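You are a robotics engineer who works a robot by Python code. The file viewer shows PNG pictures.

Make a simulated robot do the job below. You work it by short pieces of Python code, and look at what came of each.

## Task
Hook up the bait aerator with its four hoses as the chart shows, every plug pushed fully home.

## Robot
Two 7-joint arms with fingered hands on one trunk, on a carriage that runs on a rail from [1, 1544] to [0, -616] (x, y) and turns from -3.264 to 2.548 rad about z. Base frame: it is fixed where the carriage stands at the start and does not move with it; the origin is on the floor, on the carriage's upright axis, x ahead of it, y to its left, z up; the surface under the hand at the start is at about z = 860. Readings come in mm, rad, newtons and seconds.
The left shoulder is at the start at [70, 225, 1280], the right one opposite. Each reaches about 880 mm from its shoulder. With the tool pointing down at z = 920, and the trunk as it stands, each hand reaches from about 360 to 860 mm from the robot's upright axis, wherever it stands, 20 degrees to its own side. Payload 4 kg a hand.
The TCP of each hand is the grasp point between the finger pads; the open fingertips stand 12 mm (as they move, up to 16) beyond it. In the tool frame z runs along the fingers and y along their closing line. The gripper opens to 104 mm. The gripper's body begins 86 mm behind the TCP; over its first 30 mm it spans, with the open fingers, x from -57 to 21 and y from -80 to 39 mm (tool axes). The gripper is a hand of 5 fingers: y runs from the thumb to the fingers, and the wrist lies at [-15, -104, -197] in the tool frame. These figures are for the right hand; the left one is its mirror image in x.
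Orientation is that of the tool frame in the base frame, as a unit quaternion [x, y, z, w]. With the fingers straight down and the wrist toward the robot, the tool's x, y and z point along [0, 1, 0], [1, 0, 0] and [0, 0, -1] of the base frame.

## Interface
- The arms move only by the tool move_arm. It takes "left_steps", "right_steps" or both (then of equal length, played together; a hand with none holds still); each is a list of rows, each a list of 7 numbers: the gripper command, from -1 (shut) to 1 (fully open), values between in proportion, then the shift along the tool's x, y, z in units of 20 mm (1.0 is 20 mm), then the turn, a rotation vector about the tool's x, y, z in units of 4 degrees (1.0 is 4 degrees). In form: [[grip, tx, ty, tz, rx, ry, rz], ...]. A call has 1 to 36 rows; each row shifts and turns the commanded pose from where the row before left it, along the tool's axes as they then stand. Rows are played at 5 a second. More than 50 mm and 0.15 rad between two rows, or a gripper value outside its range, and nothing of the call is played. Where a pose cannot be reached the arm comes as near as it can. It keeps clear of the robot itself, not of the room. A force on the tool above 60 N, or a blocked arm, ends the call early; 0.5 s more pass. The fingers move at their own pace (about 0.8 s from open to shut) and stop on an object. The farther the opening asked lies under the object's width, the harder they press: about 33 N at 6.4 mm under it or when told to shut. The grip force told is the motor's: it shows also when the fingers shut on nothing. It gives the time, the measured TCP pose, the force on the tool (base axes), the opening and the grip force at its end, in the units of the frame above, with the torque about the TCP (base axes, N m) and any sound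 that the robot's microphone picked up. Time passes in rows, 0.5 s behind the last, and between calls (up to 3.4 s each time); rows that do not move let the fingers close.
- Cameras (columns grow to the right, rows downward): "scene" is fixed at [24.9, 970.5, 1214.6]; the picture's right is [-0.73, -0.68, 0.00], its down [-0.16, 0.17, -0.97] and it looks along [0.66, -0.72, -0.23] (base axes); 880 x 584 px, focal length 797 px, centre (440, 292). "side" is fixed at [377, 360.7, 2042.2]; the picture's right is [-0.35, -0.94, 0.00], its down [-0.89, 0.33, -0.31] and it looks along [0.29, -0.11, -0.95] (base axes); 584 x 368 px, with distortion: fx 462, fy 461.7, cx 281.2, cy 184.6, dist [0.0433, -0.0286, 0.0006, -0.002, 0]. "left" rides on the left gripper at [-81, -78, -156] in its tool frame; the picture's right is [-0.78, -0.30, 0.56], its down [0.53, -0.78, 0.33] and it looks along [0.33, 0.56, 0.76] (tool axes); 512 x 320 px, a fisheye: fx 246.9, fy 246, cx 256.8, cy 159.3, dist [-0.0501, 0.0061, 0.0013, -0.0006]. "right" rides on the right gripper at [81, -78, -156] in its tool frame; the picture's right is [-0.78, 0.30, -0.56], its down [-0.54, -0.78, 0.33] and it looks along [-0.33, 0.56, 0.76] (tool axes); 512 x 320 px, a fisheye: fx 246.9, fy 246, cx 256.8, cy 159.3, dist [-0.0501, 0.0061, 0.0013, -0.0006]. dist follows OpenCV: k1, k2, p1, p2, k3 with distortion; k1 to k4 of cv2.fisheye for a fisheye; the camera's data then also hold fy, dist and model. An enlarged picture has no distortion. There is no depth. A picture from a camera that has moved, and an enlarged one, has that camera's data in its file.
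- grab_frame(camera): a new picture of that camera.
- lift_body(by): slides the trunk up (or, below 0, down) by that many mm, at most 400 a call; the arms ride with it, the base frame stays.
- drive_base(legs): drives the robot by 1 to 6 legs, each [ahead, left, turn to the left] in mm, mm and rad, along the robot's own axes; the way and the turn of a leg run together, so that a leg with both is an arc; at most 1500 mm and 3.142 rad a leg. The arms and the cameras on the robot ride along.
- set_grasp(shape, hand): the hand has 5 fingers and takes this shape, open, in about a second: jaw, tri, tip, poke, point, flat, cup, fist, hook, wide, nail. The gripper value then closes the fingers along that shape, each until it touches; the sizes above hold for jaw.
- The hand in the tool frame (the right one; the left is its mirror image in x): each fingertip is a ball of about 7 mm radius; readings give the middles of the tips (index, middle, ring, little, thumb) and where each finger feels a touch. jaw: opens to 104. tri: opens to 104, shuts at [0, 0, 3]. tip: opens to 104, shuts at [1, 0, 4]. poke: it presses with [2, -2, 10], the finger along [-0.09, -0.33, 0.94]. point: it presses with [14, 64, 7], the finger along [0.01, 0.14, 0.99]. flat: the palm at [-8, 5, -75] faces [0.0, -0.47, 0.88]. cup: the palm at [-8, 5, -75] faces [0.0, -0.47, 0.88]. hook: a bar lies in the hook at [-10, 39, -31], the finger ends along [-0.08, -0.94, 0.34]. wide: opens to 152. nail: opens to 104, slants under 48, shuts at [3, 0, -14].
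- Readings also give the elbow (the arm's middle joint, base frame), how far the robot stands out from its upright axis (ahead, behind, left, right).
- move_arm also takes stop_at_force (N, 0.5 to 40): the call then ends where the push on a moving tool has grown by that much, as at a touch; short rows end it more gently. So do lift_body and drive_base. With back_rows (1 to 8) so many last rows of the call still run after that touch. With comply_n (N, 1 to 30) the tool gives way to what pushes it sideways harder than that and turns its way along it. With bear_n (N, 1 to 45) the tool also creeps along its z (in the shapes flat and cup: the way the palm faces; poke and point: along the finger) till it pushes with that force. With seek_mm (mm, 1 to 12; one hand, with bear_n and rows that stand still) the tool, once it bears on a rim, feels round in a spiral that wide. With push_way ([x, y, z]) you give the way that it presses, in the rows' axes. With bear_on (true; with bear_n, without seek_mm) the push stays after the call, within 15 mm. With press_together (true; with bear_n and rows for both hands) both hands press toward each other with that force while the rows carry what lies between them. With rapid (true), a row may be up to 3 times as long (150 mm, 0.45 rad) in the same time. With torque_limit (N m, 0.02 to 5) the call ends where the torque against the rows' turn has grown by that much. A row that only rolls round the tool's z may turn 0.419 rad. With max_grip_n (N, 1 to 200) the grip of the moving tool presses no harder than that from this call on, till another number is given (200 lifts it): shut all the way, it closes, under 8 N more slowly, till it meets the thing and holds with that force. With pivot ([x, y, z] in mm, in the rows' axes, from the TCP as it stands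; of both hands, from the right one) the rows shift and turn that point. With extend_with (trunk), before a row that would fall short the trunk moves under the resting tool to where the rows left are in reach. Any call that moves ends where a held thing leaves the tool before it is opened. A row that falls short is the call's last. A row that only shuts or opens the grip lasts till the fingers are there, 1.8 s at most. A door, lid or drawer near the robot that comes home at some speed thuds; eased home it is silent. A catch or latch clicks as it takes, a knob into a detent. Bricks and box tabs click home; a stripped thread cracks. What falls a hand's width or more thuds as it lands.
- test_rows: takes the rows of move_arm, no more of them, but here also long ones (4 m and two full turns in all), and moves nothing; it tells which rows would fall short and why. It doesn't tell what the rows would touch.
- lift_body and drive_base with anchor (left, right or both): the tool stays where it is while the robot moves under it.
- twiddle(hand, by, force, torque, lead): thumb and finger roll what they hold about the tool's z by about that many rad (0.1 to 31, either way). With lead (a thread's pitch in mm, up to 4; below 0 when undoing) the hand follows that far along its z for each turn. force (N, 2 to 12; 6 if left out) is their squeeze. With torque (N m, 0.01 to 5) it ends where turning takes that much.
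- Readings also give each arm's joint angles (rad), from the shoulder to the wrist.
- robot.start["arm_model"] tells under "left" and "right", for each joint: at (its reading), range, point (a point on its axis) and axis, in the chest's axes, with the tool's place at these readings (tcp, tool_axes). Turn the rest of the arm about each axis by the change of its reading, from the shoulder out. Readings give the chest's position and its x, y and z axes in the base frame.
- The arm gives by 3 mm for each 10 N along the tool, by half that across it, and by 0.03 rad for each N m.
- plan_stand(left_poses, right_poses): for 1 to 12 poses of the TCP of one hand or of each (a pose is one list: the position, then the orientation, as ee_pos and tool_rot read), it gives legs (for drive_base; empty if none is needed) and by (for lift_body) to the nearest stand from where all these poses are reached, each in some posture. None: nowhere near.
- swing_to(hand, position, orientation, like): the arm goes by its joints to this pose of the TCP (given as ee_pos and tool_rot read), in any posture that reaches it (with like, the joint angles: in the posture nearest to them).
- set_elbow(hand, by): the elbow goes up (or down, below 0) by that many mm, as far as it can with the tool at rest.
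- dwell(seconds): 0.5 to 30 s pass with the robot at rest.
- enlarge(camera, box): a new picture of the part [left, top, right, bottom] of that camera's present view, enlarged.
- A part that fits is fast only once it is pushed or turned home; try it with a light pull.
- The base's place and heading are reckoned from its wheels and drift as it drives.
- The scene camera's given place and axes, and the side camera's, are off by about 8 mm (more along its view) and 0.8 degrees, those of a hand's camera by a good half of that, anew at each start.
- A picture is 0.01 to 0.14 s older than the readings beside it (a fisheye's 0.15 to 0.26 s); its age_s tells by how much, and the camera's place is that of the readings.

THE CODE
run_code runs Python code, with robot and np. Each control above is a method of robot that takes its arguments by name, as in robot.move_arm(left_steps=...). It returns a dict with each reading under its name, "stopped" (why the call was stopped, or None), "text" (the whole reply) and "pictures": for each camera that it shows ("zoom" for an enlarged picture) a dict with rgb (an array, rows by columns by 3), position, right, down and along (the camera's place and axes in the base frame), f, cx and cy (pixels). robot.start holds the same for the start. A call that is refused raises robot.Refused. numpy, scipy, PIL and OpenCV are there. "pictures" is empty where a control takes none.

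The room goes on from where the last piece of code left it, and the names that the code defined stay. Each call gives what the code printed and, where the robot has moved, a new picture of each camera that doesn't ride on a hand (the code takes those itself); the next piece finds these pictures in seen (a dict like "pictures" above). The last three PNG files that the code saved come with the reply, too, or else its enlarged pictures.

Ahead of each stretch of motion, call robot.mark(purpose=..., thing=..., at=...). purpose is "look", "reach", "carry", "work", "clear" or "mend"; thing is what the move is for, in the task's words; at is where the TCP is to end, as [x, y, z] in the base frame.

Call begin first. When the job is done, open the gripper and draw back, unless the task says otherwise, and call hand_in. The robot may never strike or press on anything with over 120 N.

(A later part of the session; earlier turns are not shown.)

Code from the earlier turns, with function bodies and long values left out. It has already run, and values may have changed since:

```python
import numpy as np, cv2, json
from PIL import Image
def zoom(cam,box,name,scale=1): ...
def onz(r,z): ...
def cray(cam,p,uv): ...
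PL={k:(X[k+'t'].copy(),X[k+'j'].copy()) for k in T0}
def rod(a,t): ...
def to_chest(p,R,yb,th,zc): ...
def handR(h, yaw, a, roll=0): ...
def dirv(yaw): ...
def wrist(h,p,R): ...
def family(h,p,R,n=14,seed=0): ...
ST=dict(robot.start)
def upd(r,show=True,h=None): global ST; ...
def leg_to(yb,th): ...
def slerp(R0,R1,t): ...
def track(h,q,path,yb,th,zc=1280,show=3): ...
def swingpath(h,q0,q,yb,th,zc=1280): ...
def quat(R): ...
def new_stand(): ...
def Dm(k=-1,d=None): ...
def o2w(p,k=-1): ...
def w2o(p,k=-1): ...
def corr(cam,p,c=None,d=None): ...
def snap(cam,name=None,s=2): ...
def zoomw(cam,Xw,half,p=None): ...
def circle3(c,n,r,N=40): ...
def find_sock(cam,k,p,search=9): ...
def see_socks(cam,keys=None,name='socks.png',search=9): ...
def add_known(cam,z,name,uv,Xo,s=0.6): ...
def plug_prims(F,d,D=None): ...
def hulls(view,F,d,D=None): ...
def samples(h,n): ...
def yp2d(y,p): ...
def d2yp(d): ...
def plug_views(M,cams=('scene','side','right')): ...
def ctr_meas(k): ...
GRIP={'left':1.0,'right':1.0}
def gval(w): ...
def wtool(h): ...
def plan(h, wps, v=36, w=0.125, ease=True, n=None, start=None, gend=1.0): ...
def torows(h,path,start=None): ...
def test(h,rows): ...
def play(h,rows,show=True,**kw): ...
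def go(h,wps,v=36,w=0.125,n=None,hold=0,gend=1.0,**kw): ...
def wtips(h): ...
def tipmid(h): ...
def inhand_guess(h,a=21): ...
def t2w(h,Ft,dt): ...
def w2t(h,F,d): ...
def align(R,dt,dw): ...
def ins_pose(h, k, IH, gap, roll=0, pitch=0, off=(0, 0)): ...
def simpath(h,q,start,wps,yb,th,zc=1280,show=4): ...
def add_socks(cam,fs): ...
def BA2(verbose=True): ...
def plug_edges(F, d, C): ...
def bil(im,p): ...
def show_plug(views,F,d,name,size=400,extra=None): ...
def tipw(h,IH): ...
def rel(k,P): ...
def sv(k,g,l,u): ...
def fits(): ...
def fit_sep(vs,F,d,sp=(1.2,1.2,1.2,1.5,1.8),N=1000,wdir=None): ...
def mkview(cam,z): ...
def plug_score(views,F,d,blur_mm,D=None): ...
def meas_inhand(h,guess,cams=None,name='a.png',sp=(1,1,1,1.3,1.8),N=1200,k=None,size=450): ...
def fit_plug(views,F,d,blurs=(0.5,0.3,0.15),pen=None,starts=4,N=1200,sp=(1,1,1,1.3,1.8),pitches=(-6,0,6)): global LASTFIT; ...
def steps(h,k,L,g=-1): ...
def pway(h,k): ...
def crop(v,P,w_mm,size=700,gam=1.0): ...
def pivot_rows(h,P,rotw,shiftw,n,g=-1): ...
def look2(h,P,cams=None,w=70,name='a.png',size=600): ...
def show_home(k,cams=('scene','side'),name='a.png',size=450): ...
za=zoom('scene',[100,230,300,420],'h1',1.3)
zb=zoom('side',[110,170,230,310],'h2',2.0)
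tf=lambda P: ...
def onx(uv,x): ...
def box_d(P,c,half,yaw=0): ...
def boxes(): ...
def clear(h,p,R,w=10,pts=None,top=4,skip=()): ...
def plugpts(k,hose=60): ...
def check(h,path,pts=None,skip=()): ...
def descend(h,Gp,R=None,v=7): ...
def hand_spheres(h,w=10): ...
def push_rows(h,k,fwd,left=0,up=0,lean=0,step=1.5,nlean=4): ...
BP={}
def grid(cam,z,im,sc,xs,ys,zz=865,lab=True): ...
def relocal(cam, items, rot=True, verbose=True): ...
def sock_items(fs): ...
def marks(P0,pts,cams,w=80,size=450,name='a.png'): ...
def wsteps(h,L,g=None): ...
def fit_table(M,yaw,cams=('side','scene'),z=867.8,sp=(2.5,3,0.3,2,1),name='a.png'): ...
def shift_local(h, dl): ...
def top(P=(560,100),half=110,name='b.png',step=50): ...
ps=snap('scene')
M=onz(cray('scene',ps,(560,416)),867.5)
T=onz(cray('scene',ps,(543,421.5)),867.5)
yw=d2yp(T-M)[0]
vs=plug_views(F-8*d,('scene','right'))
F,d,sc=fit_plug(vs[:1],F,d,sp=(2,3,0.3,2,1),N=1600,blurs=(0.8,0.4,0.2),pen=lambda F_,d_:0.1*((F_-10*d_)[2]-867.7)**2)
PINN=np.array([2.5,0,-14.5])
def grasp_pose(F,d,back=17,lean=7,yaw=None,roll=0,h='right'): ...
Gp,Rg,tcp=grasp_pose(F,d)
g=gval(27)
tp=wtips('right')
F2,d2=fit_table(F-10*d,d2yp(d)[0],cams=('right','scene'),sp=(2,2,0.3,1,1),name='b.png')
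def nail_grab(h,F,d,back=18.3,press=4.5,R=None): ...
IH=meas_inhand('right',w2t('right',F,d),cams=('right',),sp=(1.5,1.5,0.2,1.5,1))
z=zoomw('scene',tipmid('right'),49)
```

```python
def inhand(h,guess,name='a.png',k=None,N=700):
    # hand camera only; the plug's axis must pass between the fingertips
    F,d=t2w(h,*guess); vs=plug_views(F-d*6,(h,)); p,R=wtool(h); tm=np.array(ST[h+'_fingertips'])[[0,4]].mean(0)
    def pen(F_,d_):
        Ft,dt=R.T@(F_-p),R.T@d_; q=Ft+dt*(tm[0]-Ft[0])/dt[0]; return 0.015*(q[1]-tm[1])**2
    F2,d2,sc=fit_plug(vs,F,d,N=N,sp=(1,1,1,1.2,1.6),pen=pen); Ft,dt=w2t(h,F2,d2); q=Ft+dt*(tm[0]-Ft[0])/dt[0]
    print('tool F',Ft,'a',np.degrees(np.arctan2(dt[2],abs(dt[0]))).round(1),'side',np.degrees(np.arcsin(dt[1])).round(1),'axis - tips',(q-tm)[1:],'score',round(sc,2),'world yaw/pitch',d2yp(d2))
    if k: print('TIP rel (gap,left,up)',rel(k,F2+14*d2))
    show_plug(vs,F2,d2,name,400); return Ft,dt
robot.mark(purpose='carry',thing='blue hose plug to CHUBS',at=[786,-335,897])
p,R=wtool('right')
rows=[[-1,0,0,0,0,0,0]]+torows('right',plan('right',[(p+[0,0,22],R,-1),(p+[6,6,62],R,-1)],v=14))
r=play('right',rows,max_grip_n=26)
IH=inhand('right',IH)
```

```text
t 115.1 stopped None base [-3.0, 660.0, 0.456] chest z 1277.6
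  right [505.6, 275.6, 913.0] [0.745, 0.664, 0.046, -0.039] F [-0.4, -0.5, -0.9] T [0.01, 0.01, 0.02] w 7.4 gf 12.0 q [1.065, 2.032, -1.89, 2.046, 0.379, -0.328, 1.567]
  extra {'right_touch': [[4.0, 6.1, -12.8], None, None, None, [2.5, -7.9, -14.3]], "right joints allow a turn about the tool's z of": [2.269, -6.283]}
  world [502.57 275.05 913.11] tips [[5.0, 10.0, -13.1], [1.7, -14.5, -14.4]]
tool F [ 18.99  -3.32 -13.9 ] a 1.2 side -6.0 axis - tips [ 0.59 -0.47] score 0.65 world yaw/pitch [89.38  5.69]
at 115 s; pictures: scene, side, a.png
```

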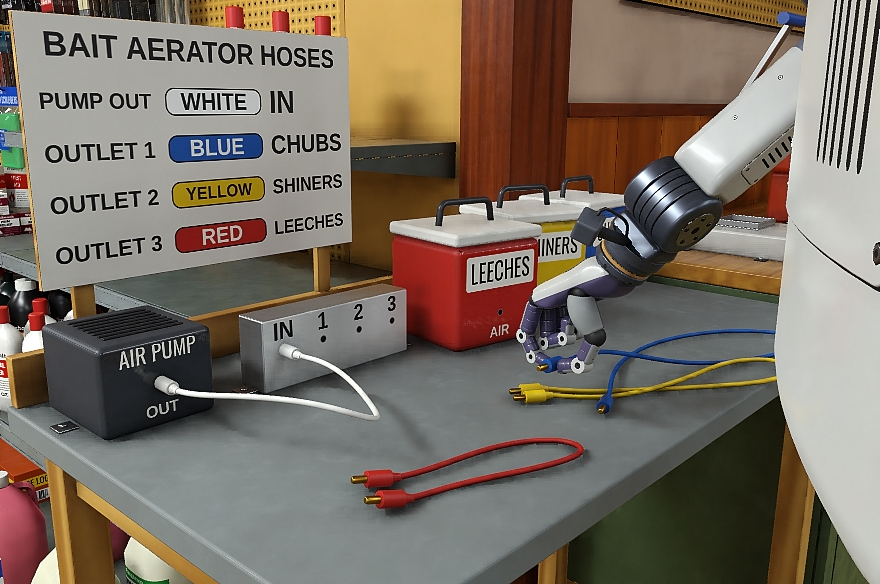

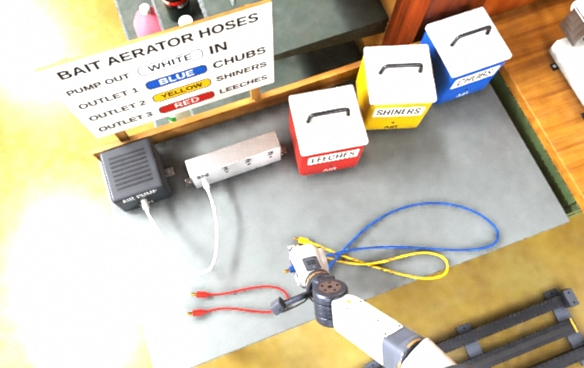

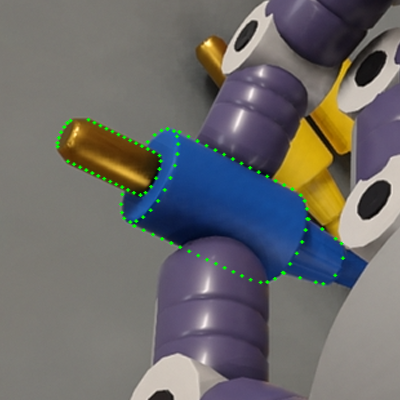

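```python
def pinch_pose(h,P,yaw,lean,roll):
    R=handR(h,yaw,0,roll); lat=np.cross([0,0,1.],dirv(yaw)); R=rod(lat,-np.radians(lean))@R
    return np.array(P,float)-R@(PINN*[1 if h=='right' else -1,1,1]),R
hi=pinch_pose('right',(615,245,1160),40,35,20)
p,R=wtool('right'); path=plan('right',[hi+(-1,)],v=30); print(test('right',torows('right',path))[:100])
qh=track('right',ST['right_joint angles'],[(a,b) for a,b,g in path],664,26.1,1278)
for yb in(60,100):
  for roll in(10,20):
    print(yb,roll); st=(hi[0]+[0,yb-664,0],hi[1]); pre=ins_pose('right','CHU',IH,50,roll,pitch=6); fin=ins_pose('right','CHU',IH,-14,roll,pitch=8)
    simpath('right',qh,st,[pre,fin],yb,26.1,1278,show=5); print(clear('right',*fin))
```

```text
every row is in reach
right fingertips at the last pose, as now bent (base frame): [[627.0, 242.0, 1
0 [ 1.    2.05 -1.82  2.05  0.46 -0.3   1.56] err 0.0 step 0.08 elb [ -50. -536.   70.]
3 [ 0.44  2.17 -1.32  1.98  1.07 -0.07  1.51] err 0.0 step 0.23 elb [  -1. -517.  160.]
6 [-0.17  2.46 -1.12  1.87  1.19  0.44  2.05] err 0.0 step 0.23 elb [ 122. -454.  247.]
9 [-0.27  2.56 -1.13  1.76  1.1   0.62  2.47] err 0.0 step 0.07 elb [ 151. -426.  263.]
60 10
0 [-0.28  2.53 -1.09  1.8   1.13  0.52  2.45] err 0.0 step 0.11 elb [ 153. -434.  256.]
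5 [-0.49  1.91 -0.32  1.63  1.28 -0.68  2.33] err 0.0 step 0.26 elb [ 138. -547.   87.]
10 [-1.15  2.27  0.2   0.94  2.02 -0.86  2.11] err 130.8 step 0.15 elb [ 279. -484.   72.]
11 [-1.15  2.3   0.17  0.88  2.11 -0.85  2.05] err 152.5 step 0.09 elb [ 287. -477.   75.]
[(2.3, 'CHUhandle', 26), (3.1, 'CHU', 6), (6.5, 'CHUlid', 23), (35.4, 'table', 1)]
60 20
0 [-0.29  2.53 -1.09  1.79  1.13  0.53  2.46] err 0.0 step 0.1 elb [ 155. -435.  254.]
5 [-1.15  2.57 -0.76  1.52  1.33  0.4   3.  ] err 46.3 step 0.21 elb [ 330. -422.  100.]
10 [-1.15  2.57 -0.98  1.09  1.18  0.63  3.  ] err 281.7 step 0.05 elb [ 327. -424.  102.]
[(3.7, 'CHUhandle', 26), (4.0, 'CHU', 6), (6.8, 'CHUlid', 23), (30.0, 'table', 1)]
100 10
0 [-0.28  2.53 -1.1   1.78  1.13  0.53  2.46] err 0.0 step 0.1 elb [ 153. -436.  255.]
5 [-0.72  2.18 -0.49  1.56  1.62 -0.3   2.28] err 0.0 step 0.17 elb [ 208. -508.  130.]
10 [-1.15  2.23  0.15  0.87  2.11 -0.82  1.98] err 144.0 step 0.13 elb [ 271. -491.   68.]
11 [-1.15  2.26  0.13  0.81  2.19 -0.83  1.93] err 170.8 step 0.07 elb [ 277. -486.   71.]
[(2.3, 'CHUhandle', 26), (3.1, 'CHU', 6), (6.5, 'CHUlid', 23), (35.4, 'table', 1)]
100 20
0 [-0.29  2.52 -1.1   1.78  1.12  0.54  2.47] err 0.0 step 0.09 elb [ 155. -437.  253.]
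5 [-1.15  2.57 -0.8   1.44  1.31  0.46  3.  ] err 55.2 step 0.19 elb [ 329. -422.  100.]
10 [-1.15  2.57 -1.04  1.02  1.18  0.66  3.  ] err 307.1 step 0.05 elb [ 326. -425.  103.]
[(3.7, 'CHUhandle', 26), (4.0, 'CHU', 6), (6.8, 'CHUlid', 23), (30.0, 'table', 1)]
at 115 s; pictures: scene, side
```

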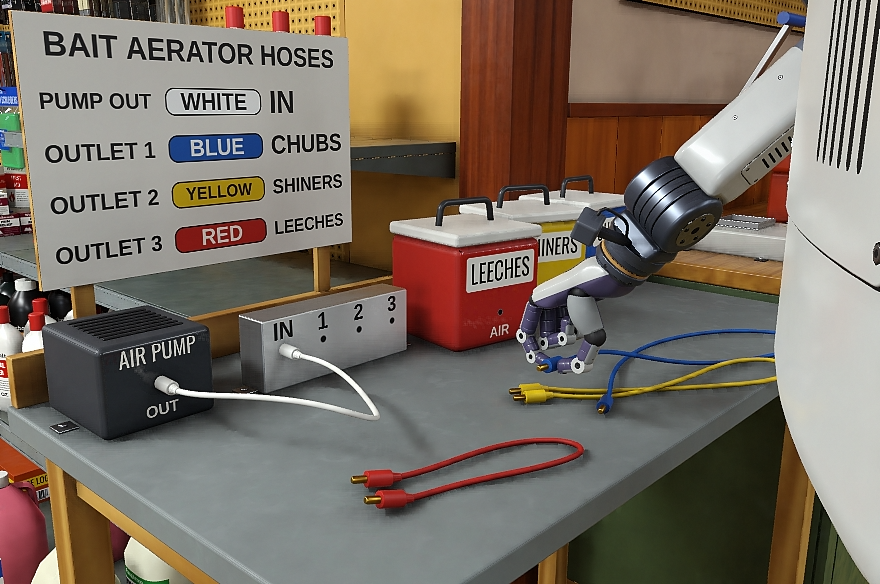

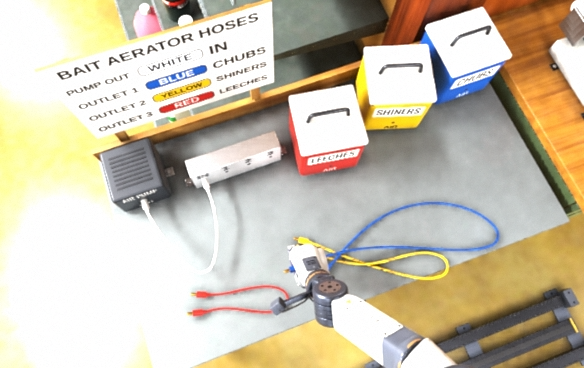

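```python
import inspect, time
snap('scene','s.png',2); snap('side','d.png',2); snap('right','r.png',2)
```

```text
at 115 s; pictures: s.png.png, d.png.png, r.png.png
```

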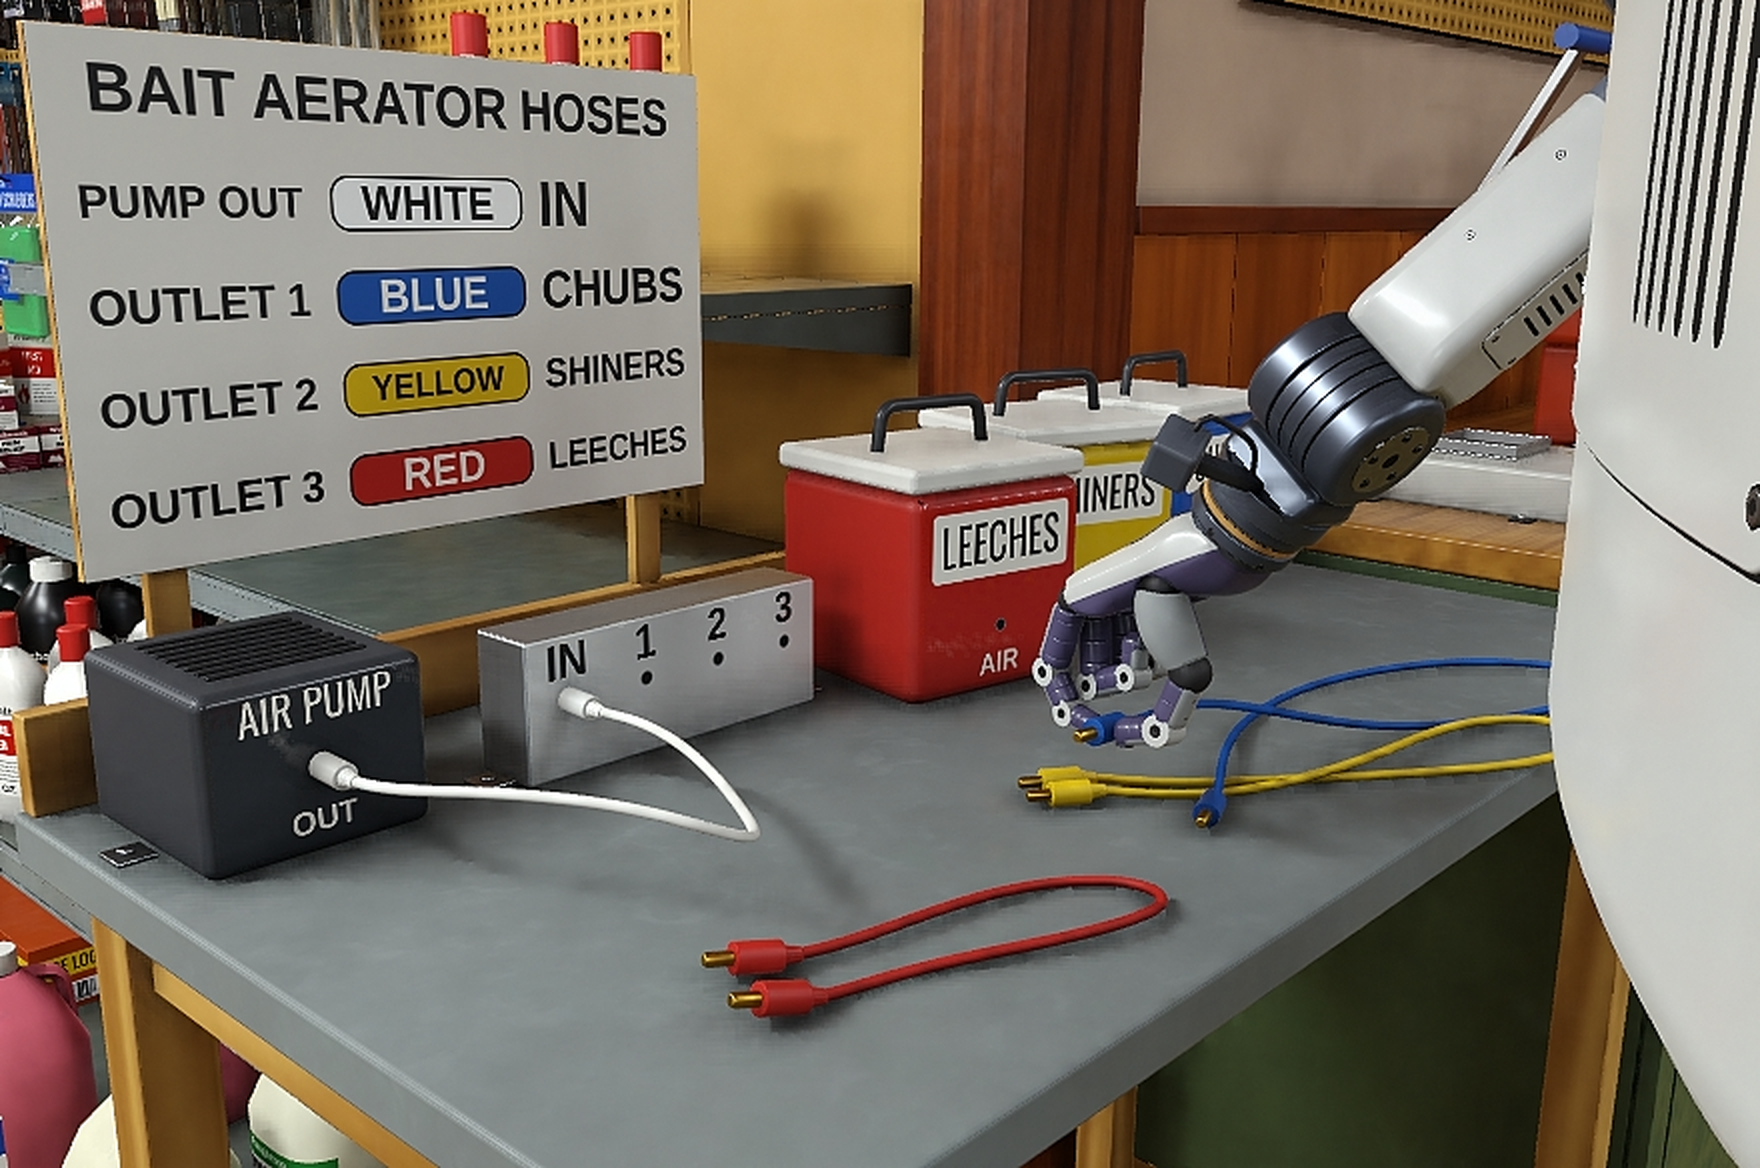

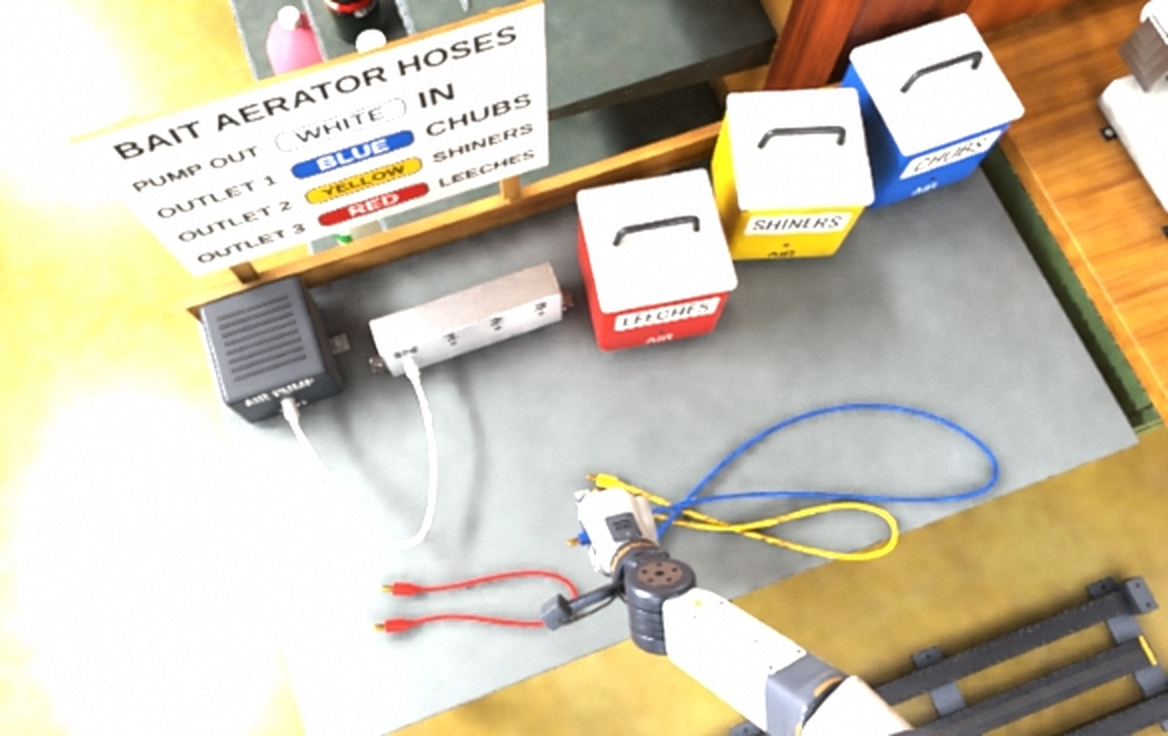

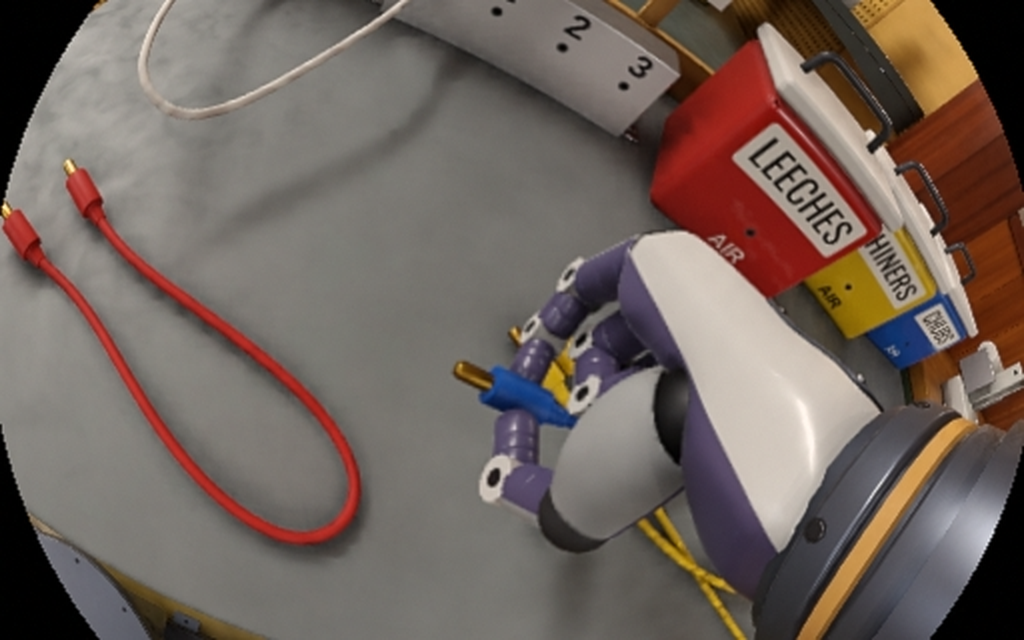

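```python
import types
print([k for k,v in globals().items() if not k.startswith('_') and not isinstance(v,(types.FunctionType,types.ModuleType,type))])
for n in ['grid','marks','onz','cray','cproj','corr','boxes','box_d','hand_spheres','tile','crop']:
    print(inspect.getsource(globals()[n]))
p0=robot.start['pictures']['side']; Image.fromarray(p0['rgb']).resize((584*3,368*3),Image.LANCZOS).save('a.png')
top((520,0),110,'b.png')
```

```text
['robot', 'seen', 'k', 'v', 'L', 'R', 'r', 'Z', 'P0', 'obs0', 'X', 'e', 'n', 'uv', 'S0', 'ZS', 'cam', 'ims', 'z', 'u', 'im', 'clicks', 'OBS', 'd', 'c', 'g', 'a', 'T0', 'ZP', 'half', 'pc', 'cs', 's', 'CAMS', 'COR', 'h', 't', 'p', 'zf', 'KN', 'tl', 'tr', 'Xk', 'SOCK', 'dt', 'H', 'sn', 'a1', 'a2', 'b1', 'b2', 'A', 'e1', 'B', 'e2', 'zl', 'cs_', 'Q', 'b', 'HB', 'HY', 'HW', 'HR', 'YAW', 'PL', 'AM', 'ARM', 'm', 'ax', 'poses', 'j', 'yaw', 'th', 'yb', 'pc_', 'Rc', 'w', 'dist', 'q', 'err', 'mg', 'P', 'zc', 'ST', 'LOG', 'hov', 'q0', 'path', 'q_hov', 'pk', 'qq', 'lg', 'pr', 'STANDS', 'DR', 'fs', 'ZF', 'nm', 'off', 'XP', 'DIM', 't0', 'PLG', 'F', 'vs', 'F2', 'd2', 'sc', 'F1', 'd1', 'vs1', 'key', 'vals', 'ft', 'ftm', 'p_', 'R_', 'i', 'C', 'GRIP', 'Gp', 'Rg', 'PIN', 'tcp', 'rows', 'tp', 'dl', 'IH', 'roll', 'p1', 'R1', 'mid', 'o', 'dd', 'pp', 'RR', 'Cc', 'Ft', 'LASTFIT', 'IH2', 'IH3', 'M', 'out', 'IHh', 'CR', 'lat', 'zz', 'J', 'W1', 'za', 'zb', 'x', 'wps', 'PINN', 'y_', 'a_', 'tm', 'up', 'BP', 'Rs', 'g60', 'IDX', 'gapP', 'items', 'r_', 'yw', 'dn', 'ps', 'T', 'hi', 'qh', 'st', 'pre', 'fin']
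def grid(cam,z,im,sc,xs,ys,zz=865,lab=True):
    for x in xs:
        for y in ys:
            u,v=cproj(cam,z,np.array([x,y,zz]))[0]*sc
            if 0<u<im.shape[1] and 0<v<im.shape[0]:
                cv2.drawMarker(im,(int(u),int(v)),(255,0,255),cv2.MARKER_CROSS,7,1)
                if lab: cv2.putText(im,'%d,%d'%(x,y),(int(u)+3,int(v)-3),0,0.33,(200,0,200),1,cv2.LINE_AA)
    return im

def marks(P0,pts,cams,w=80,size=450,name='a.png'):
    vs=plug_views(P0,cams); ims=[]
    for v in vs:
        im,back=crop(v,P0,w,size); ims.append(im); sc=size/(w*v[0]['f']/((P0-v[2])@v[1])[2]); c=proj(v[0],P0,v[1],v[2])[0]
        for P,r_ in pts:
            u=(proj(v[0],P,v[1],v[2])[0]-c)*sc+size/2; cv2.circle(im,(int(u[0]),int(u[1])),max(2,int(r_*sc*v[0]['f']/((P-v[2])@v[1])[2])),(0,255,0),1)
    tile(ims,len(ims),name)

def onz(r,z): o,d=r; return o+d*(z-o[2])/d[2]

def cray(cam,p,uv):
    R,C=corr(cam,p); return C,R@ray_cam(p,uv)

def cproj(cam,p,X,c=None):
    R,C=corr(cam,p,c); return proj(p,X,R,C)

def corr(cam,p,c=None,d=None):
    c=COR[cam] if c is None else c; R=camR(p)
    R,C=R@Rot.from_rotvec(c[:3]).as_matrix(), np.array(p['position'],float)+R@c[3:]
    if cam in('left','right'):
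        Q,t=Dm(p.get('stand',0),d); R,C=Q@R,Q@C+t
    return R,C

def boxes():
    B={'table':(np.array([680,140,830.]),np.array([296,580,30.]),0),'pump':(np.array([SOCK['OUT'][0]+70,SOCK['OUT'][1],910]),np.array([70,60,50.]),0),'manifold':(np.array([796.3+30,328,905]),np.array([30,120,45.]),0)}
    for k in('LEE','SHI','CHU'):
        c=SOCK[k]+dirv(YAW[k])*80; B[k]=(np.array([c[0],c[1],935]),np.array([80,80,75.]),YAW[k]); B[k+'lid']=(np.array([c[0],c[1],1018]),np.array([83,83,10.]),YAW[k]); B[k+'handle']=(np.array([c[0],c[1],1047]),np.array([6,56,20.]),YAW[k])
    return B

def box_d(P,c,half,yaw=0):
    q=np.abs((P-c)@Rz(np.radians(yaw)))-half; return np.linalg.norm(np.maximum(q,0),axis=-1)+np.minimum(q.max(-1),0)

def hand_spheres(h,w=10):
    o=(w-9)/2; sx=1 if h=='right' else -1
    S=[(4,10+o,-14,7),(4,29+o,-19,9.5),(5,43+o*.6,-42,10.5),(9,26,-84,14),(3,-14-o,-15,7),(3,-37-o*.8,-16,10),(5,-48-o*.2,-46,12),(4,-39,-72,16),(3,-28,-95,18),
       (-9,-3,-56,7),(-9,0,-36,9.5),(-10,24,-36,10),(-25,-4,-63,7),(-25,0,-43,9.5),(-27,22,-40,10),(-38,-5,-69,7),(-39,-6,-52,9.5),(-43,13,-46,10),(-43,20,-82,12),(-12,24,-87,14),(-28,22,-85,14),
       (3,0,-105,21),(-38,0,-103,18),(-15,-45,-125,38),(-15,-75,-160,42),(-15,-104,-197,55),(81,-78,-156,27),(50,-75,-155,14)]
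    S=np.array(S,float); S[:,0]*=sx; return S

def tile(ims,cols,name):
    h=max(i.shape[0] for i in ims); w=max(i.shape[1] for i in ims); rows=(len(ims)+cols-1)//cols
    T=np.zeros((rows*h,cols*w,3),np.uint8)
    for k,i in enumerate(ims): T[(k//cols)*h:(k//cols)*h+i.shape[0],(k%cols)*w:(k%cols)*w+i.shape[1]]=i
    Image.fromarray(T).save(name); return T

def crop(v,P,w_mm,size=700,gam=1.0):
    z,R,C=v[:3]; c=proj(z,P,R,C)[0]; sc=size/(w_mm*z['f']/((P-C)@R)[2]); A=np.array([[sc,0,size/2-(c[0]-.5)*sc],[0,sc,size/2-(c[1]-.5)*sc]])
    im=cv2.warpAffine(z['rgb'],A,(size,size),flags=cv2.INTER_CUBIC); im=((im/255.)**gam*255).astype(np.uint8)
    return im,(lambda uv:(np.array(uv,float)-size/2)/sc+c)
at 115 s; pictures: a.png, b.png
```

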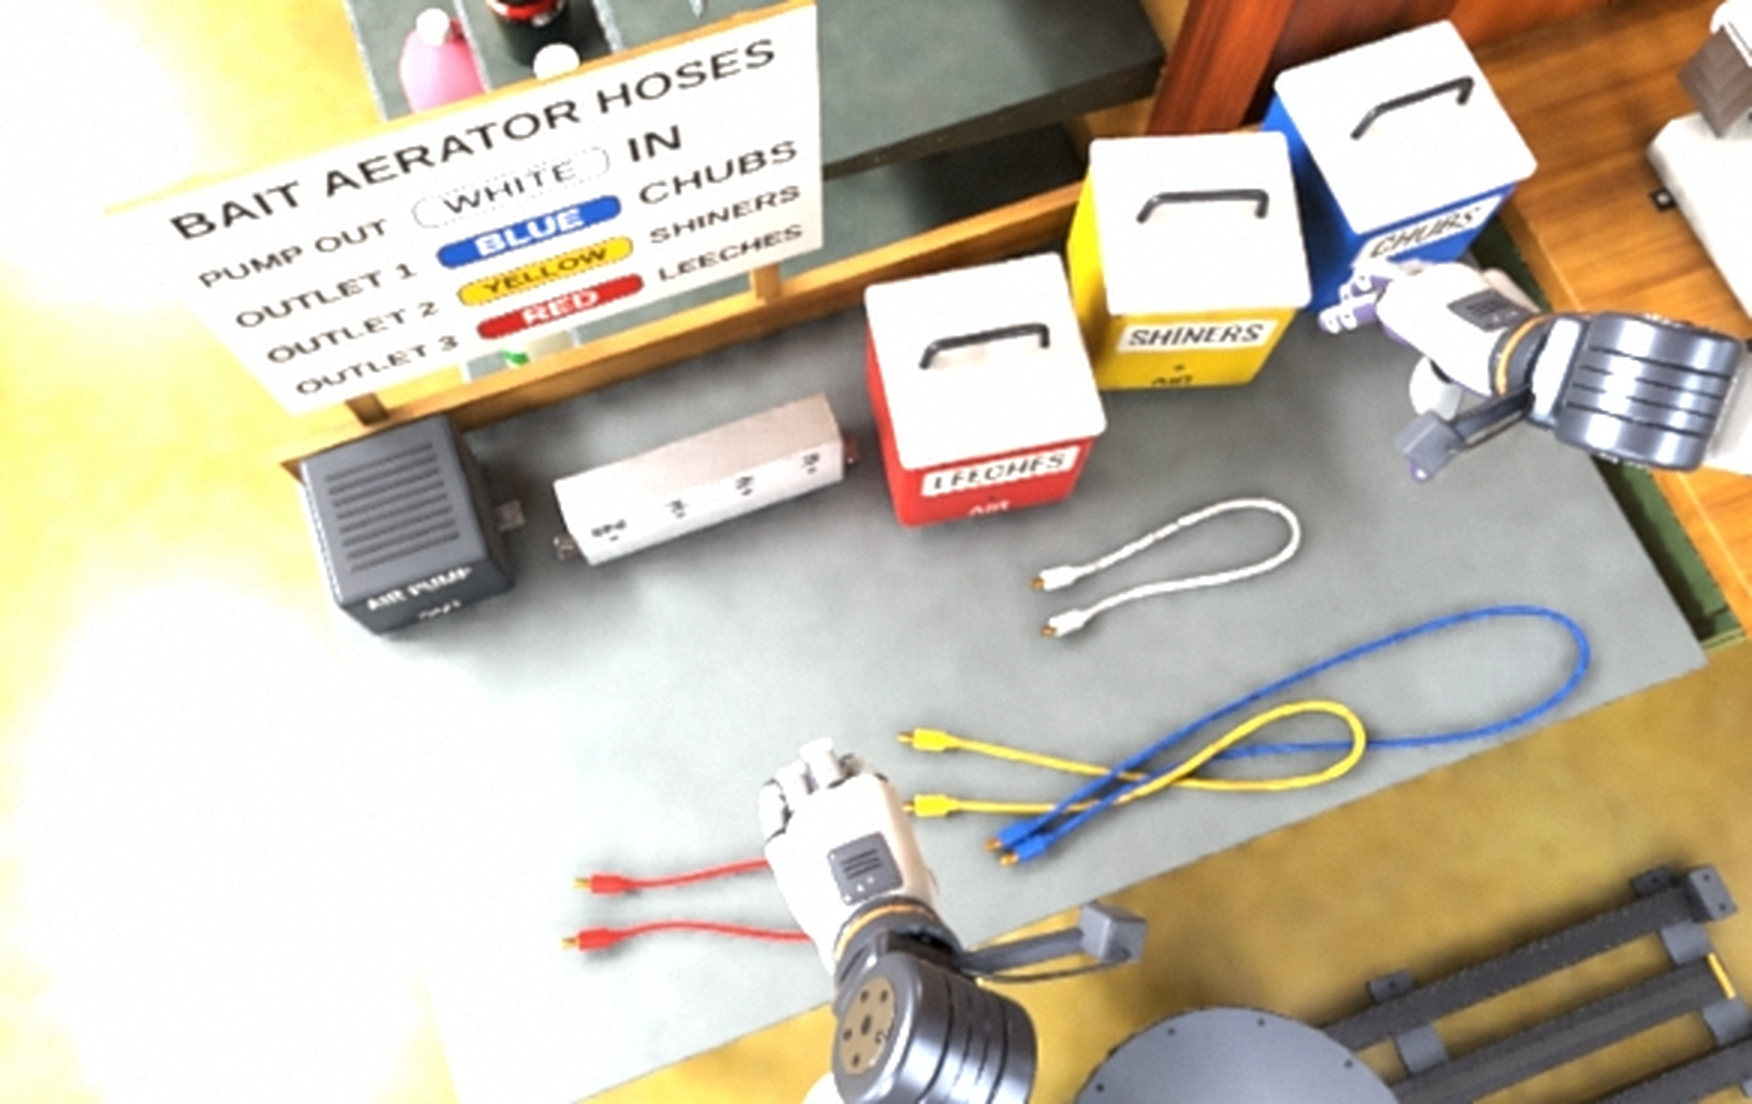

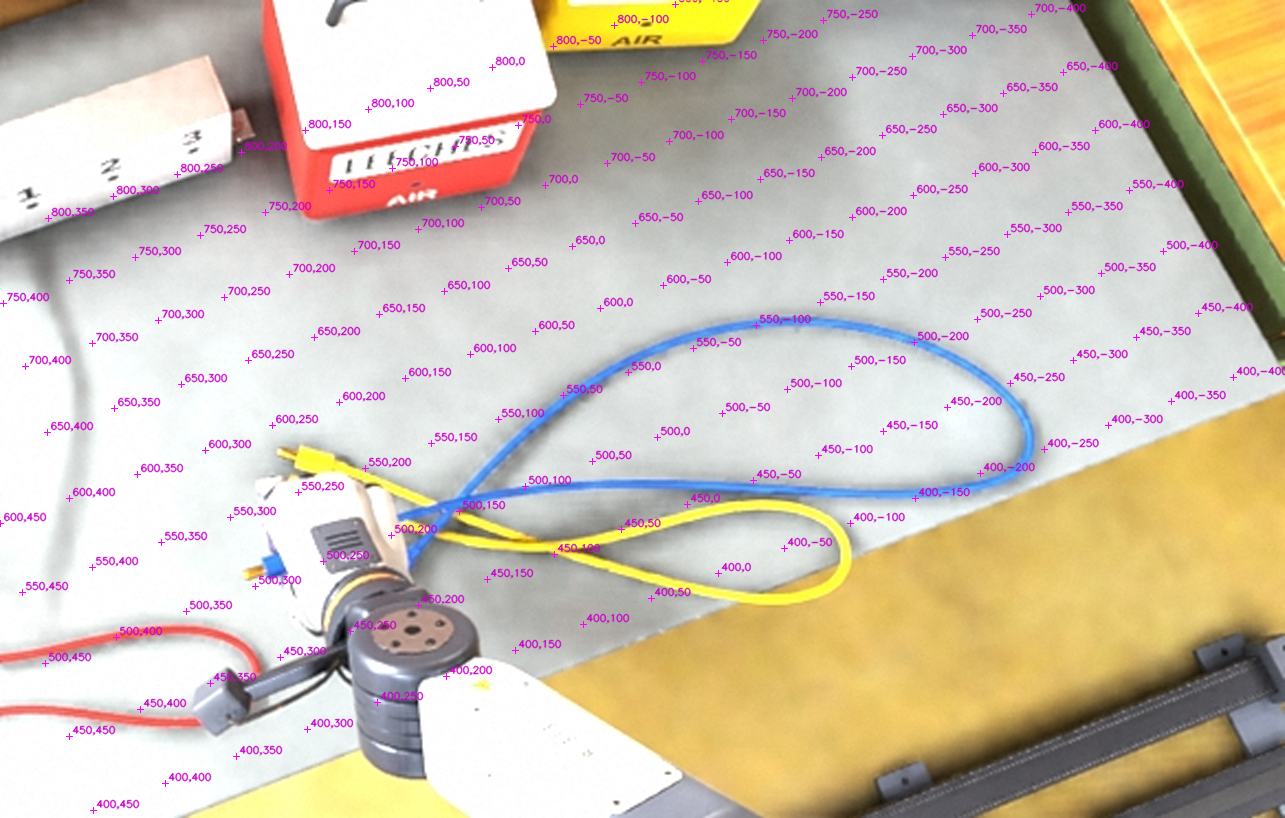

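```python
np.set_printoptions(precision=1,suppress=True,linewidth=160)
for n in ['HB','HY','HW','HR']: print(n,np.array(globals()[n]).round(0).tolist())
print(PL)
import scipy,os; print(scipy.__version__,os.cpu_count())
try:
    import numba; print('numba')
except Exception as e: print(e)
za=zoomw('side',np.array([690,490,900.]),50); Image.fromarray((((za['rgb']/255.)**3)*255).astype(np.uint8)).resize((584*2,368*2),Image.LANCZOS).save('a.png')
zb=zoomw('scene',np.array([690,490,900.]),95); Image.fromarray(zb['rgb']).save('b.png'); print(zb['rgb'].shape)
zc_=zoomw('scene',np.array([510,120,890.]),110); Image.fromarray(zc_['rgb']).resize((880*2,584*2),Image.LANCZOS).save('c.png')
```

```text
Traceback (most recent call last):
  File "code90", line 2, in <module>
    for n in ['HB','HY','HW','HR']: print(n,np.array(globals()[n]).round(0).tolist())
                                            ~~~~~~~~^^^^^^^^^^^^^^
ValueError: setting an array element with a sequence. The requested array has an inhomogeneous shape after 1 dimensions. The detected shape was (2,) + inhomogeneous part.
at 115 s; pictures: none, as the robot has not moved
```

```python
for n in ['HB','HY','HW','HR']:
    for part in globals()[n]: print(n,np.array(part).round(0).tolist())
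print(PL)
import scipy,os; print(scipy.__version__,os.cpu_count())
za=zoomw('side',np.array([690,490,900.]),50); Image.fromarray((((za['rgb']/255.)**3)*255).astype(np.uint8)).resize((584*2,368*2),Image.LANCZOS).save('a.png')
zb=zoomw('scene',np.array([690,490,900.]),95); Image.fromarray(zb['rgb']).save('b.png'); print(zb['rgb'].shape,za['rgb'].shape)
zc_=zoomw('scene',np.array([510,120,890.]),110); Image.fromarray(zc_['rgb']).resize((880*2,584*2),Image.LANCZOS).save('c.png')
```

```text
HB [[452.0, 160.0, 863.0], [467.0, 86.0, 863.0], [482.0, 5.0, 863.0], [488.0, -73.0, 863.0], [493.0, -152.0, 863.0], [492.0, -229.0, 863.0], [484.0, -295.0, 863.0], [470.0, -327.0, 863.0], [448.0, -343.0, 863.0], [426.0, -342.0, 863.0], [406.0, -324.0, 863.0], [394.0, -286.0, 863.0], [391.0, -238.0, 863.0], [401.0, -182.0, 863.0], [422.0, -117.0, 863.0], [441.0, -51.0, 863.0], [452.0, -4.0, 863.0], [454.0, 40.0, 863.0], [449.0, 94.0, 863.0], [436.0, 152.0, 863.0]]
HB 1058.0
HY [[539.0, 198.0, 863.0], [505.0, 144.0, 863.0], [469.0, 85.0, 863.0], [439.0, 25.0, 863.0], [418.0, -25.0, 863.0], [406.0, -72.0, 863.0], [408.0, -106.0, 863.0], [423.0, -126.0, 863.0], [444.0, -128.0, 863.0], [462.0, -106.0, 863.0], [468.0, -71.0, 863.0], [462.0, -23.0, 863.0], [451.0, 19.0, 863.0], [446.0, 66.0, 863.0], [450.0, 108.0, 863.0], [464.0, 160.0, 863.0], [489.0, 216.0, 863.0]]
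HY 743.0
HW [[640.0, 37.0, 863.0], [649.0, -22.0, 863.0], [656.0, -84.0, 863.0], [650.0, -135.0, 863.0], [630.0, -158.0, 863.0], [606.0, -155.0, 863.0], [593.0, -134.0, 863.0], [594.0, -91.0, 863.0], [602.0, -45.0, 863.0], [607.0, 2.0, 863.0], [604.0, 43.0, 863.0]]
HW 430.0
HR [[525.0, 486.0, 863.0], [515.0, 444.0, 863.0], [505.0, 381.0, 863.0], [488.0, 337.0, 863.0], [460.0, 314.0, 863.0], [435.0, 320.0, 863.0], [429.0, 343.0, 863.0], [440.0, 377.0, 863.0], [461.0, 421.0, 863.0], [478.0, 471.0, 863.0], [489.0, 507.0, 863.0]]
HR 414.0
{'R1': (array([536.1, 535.9, 874. ]), array([519.5, 491.3, 866.2])), 'R2': (array([494.2, 558.4, 877.3]), array([484.1, 511.9, 866.1])), 'W1': (array([643.9,  85.6, 872.9]), array([641.7,  38.3, 866.1])), 'W2': (array([599.6,  94.1, 875.4]), array([602.5,  46.8, 866.1])), 'Y1': (array([558.2, 242.5, 867.2]), array([537.9, 198.6, 867.3])), 'Y2': (array([502.6, 261.9, 867.8]), array([488.1, 216.2, 867.6])), 'B1': (array([447.4, 208.1, 869.4]), array([450.7, 159.6, 866.5])), 'B2': (array([431.7, 198.9, 868.2]), array([435.5, 150.5, 865.9]))}
1.16.1 2
(584, 880, 3) (372, 584, 3)
at 115 s; pictures: a.png, b.png, c.png
```

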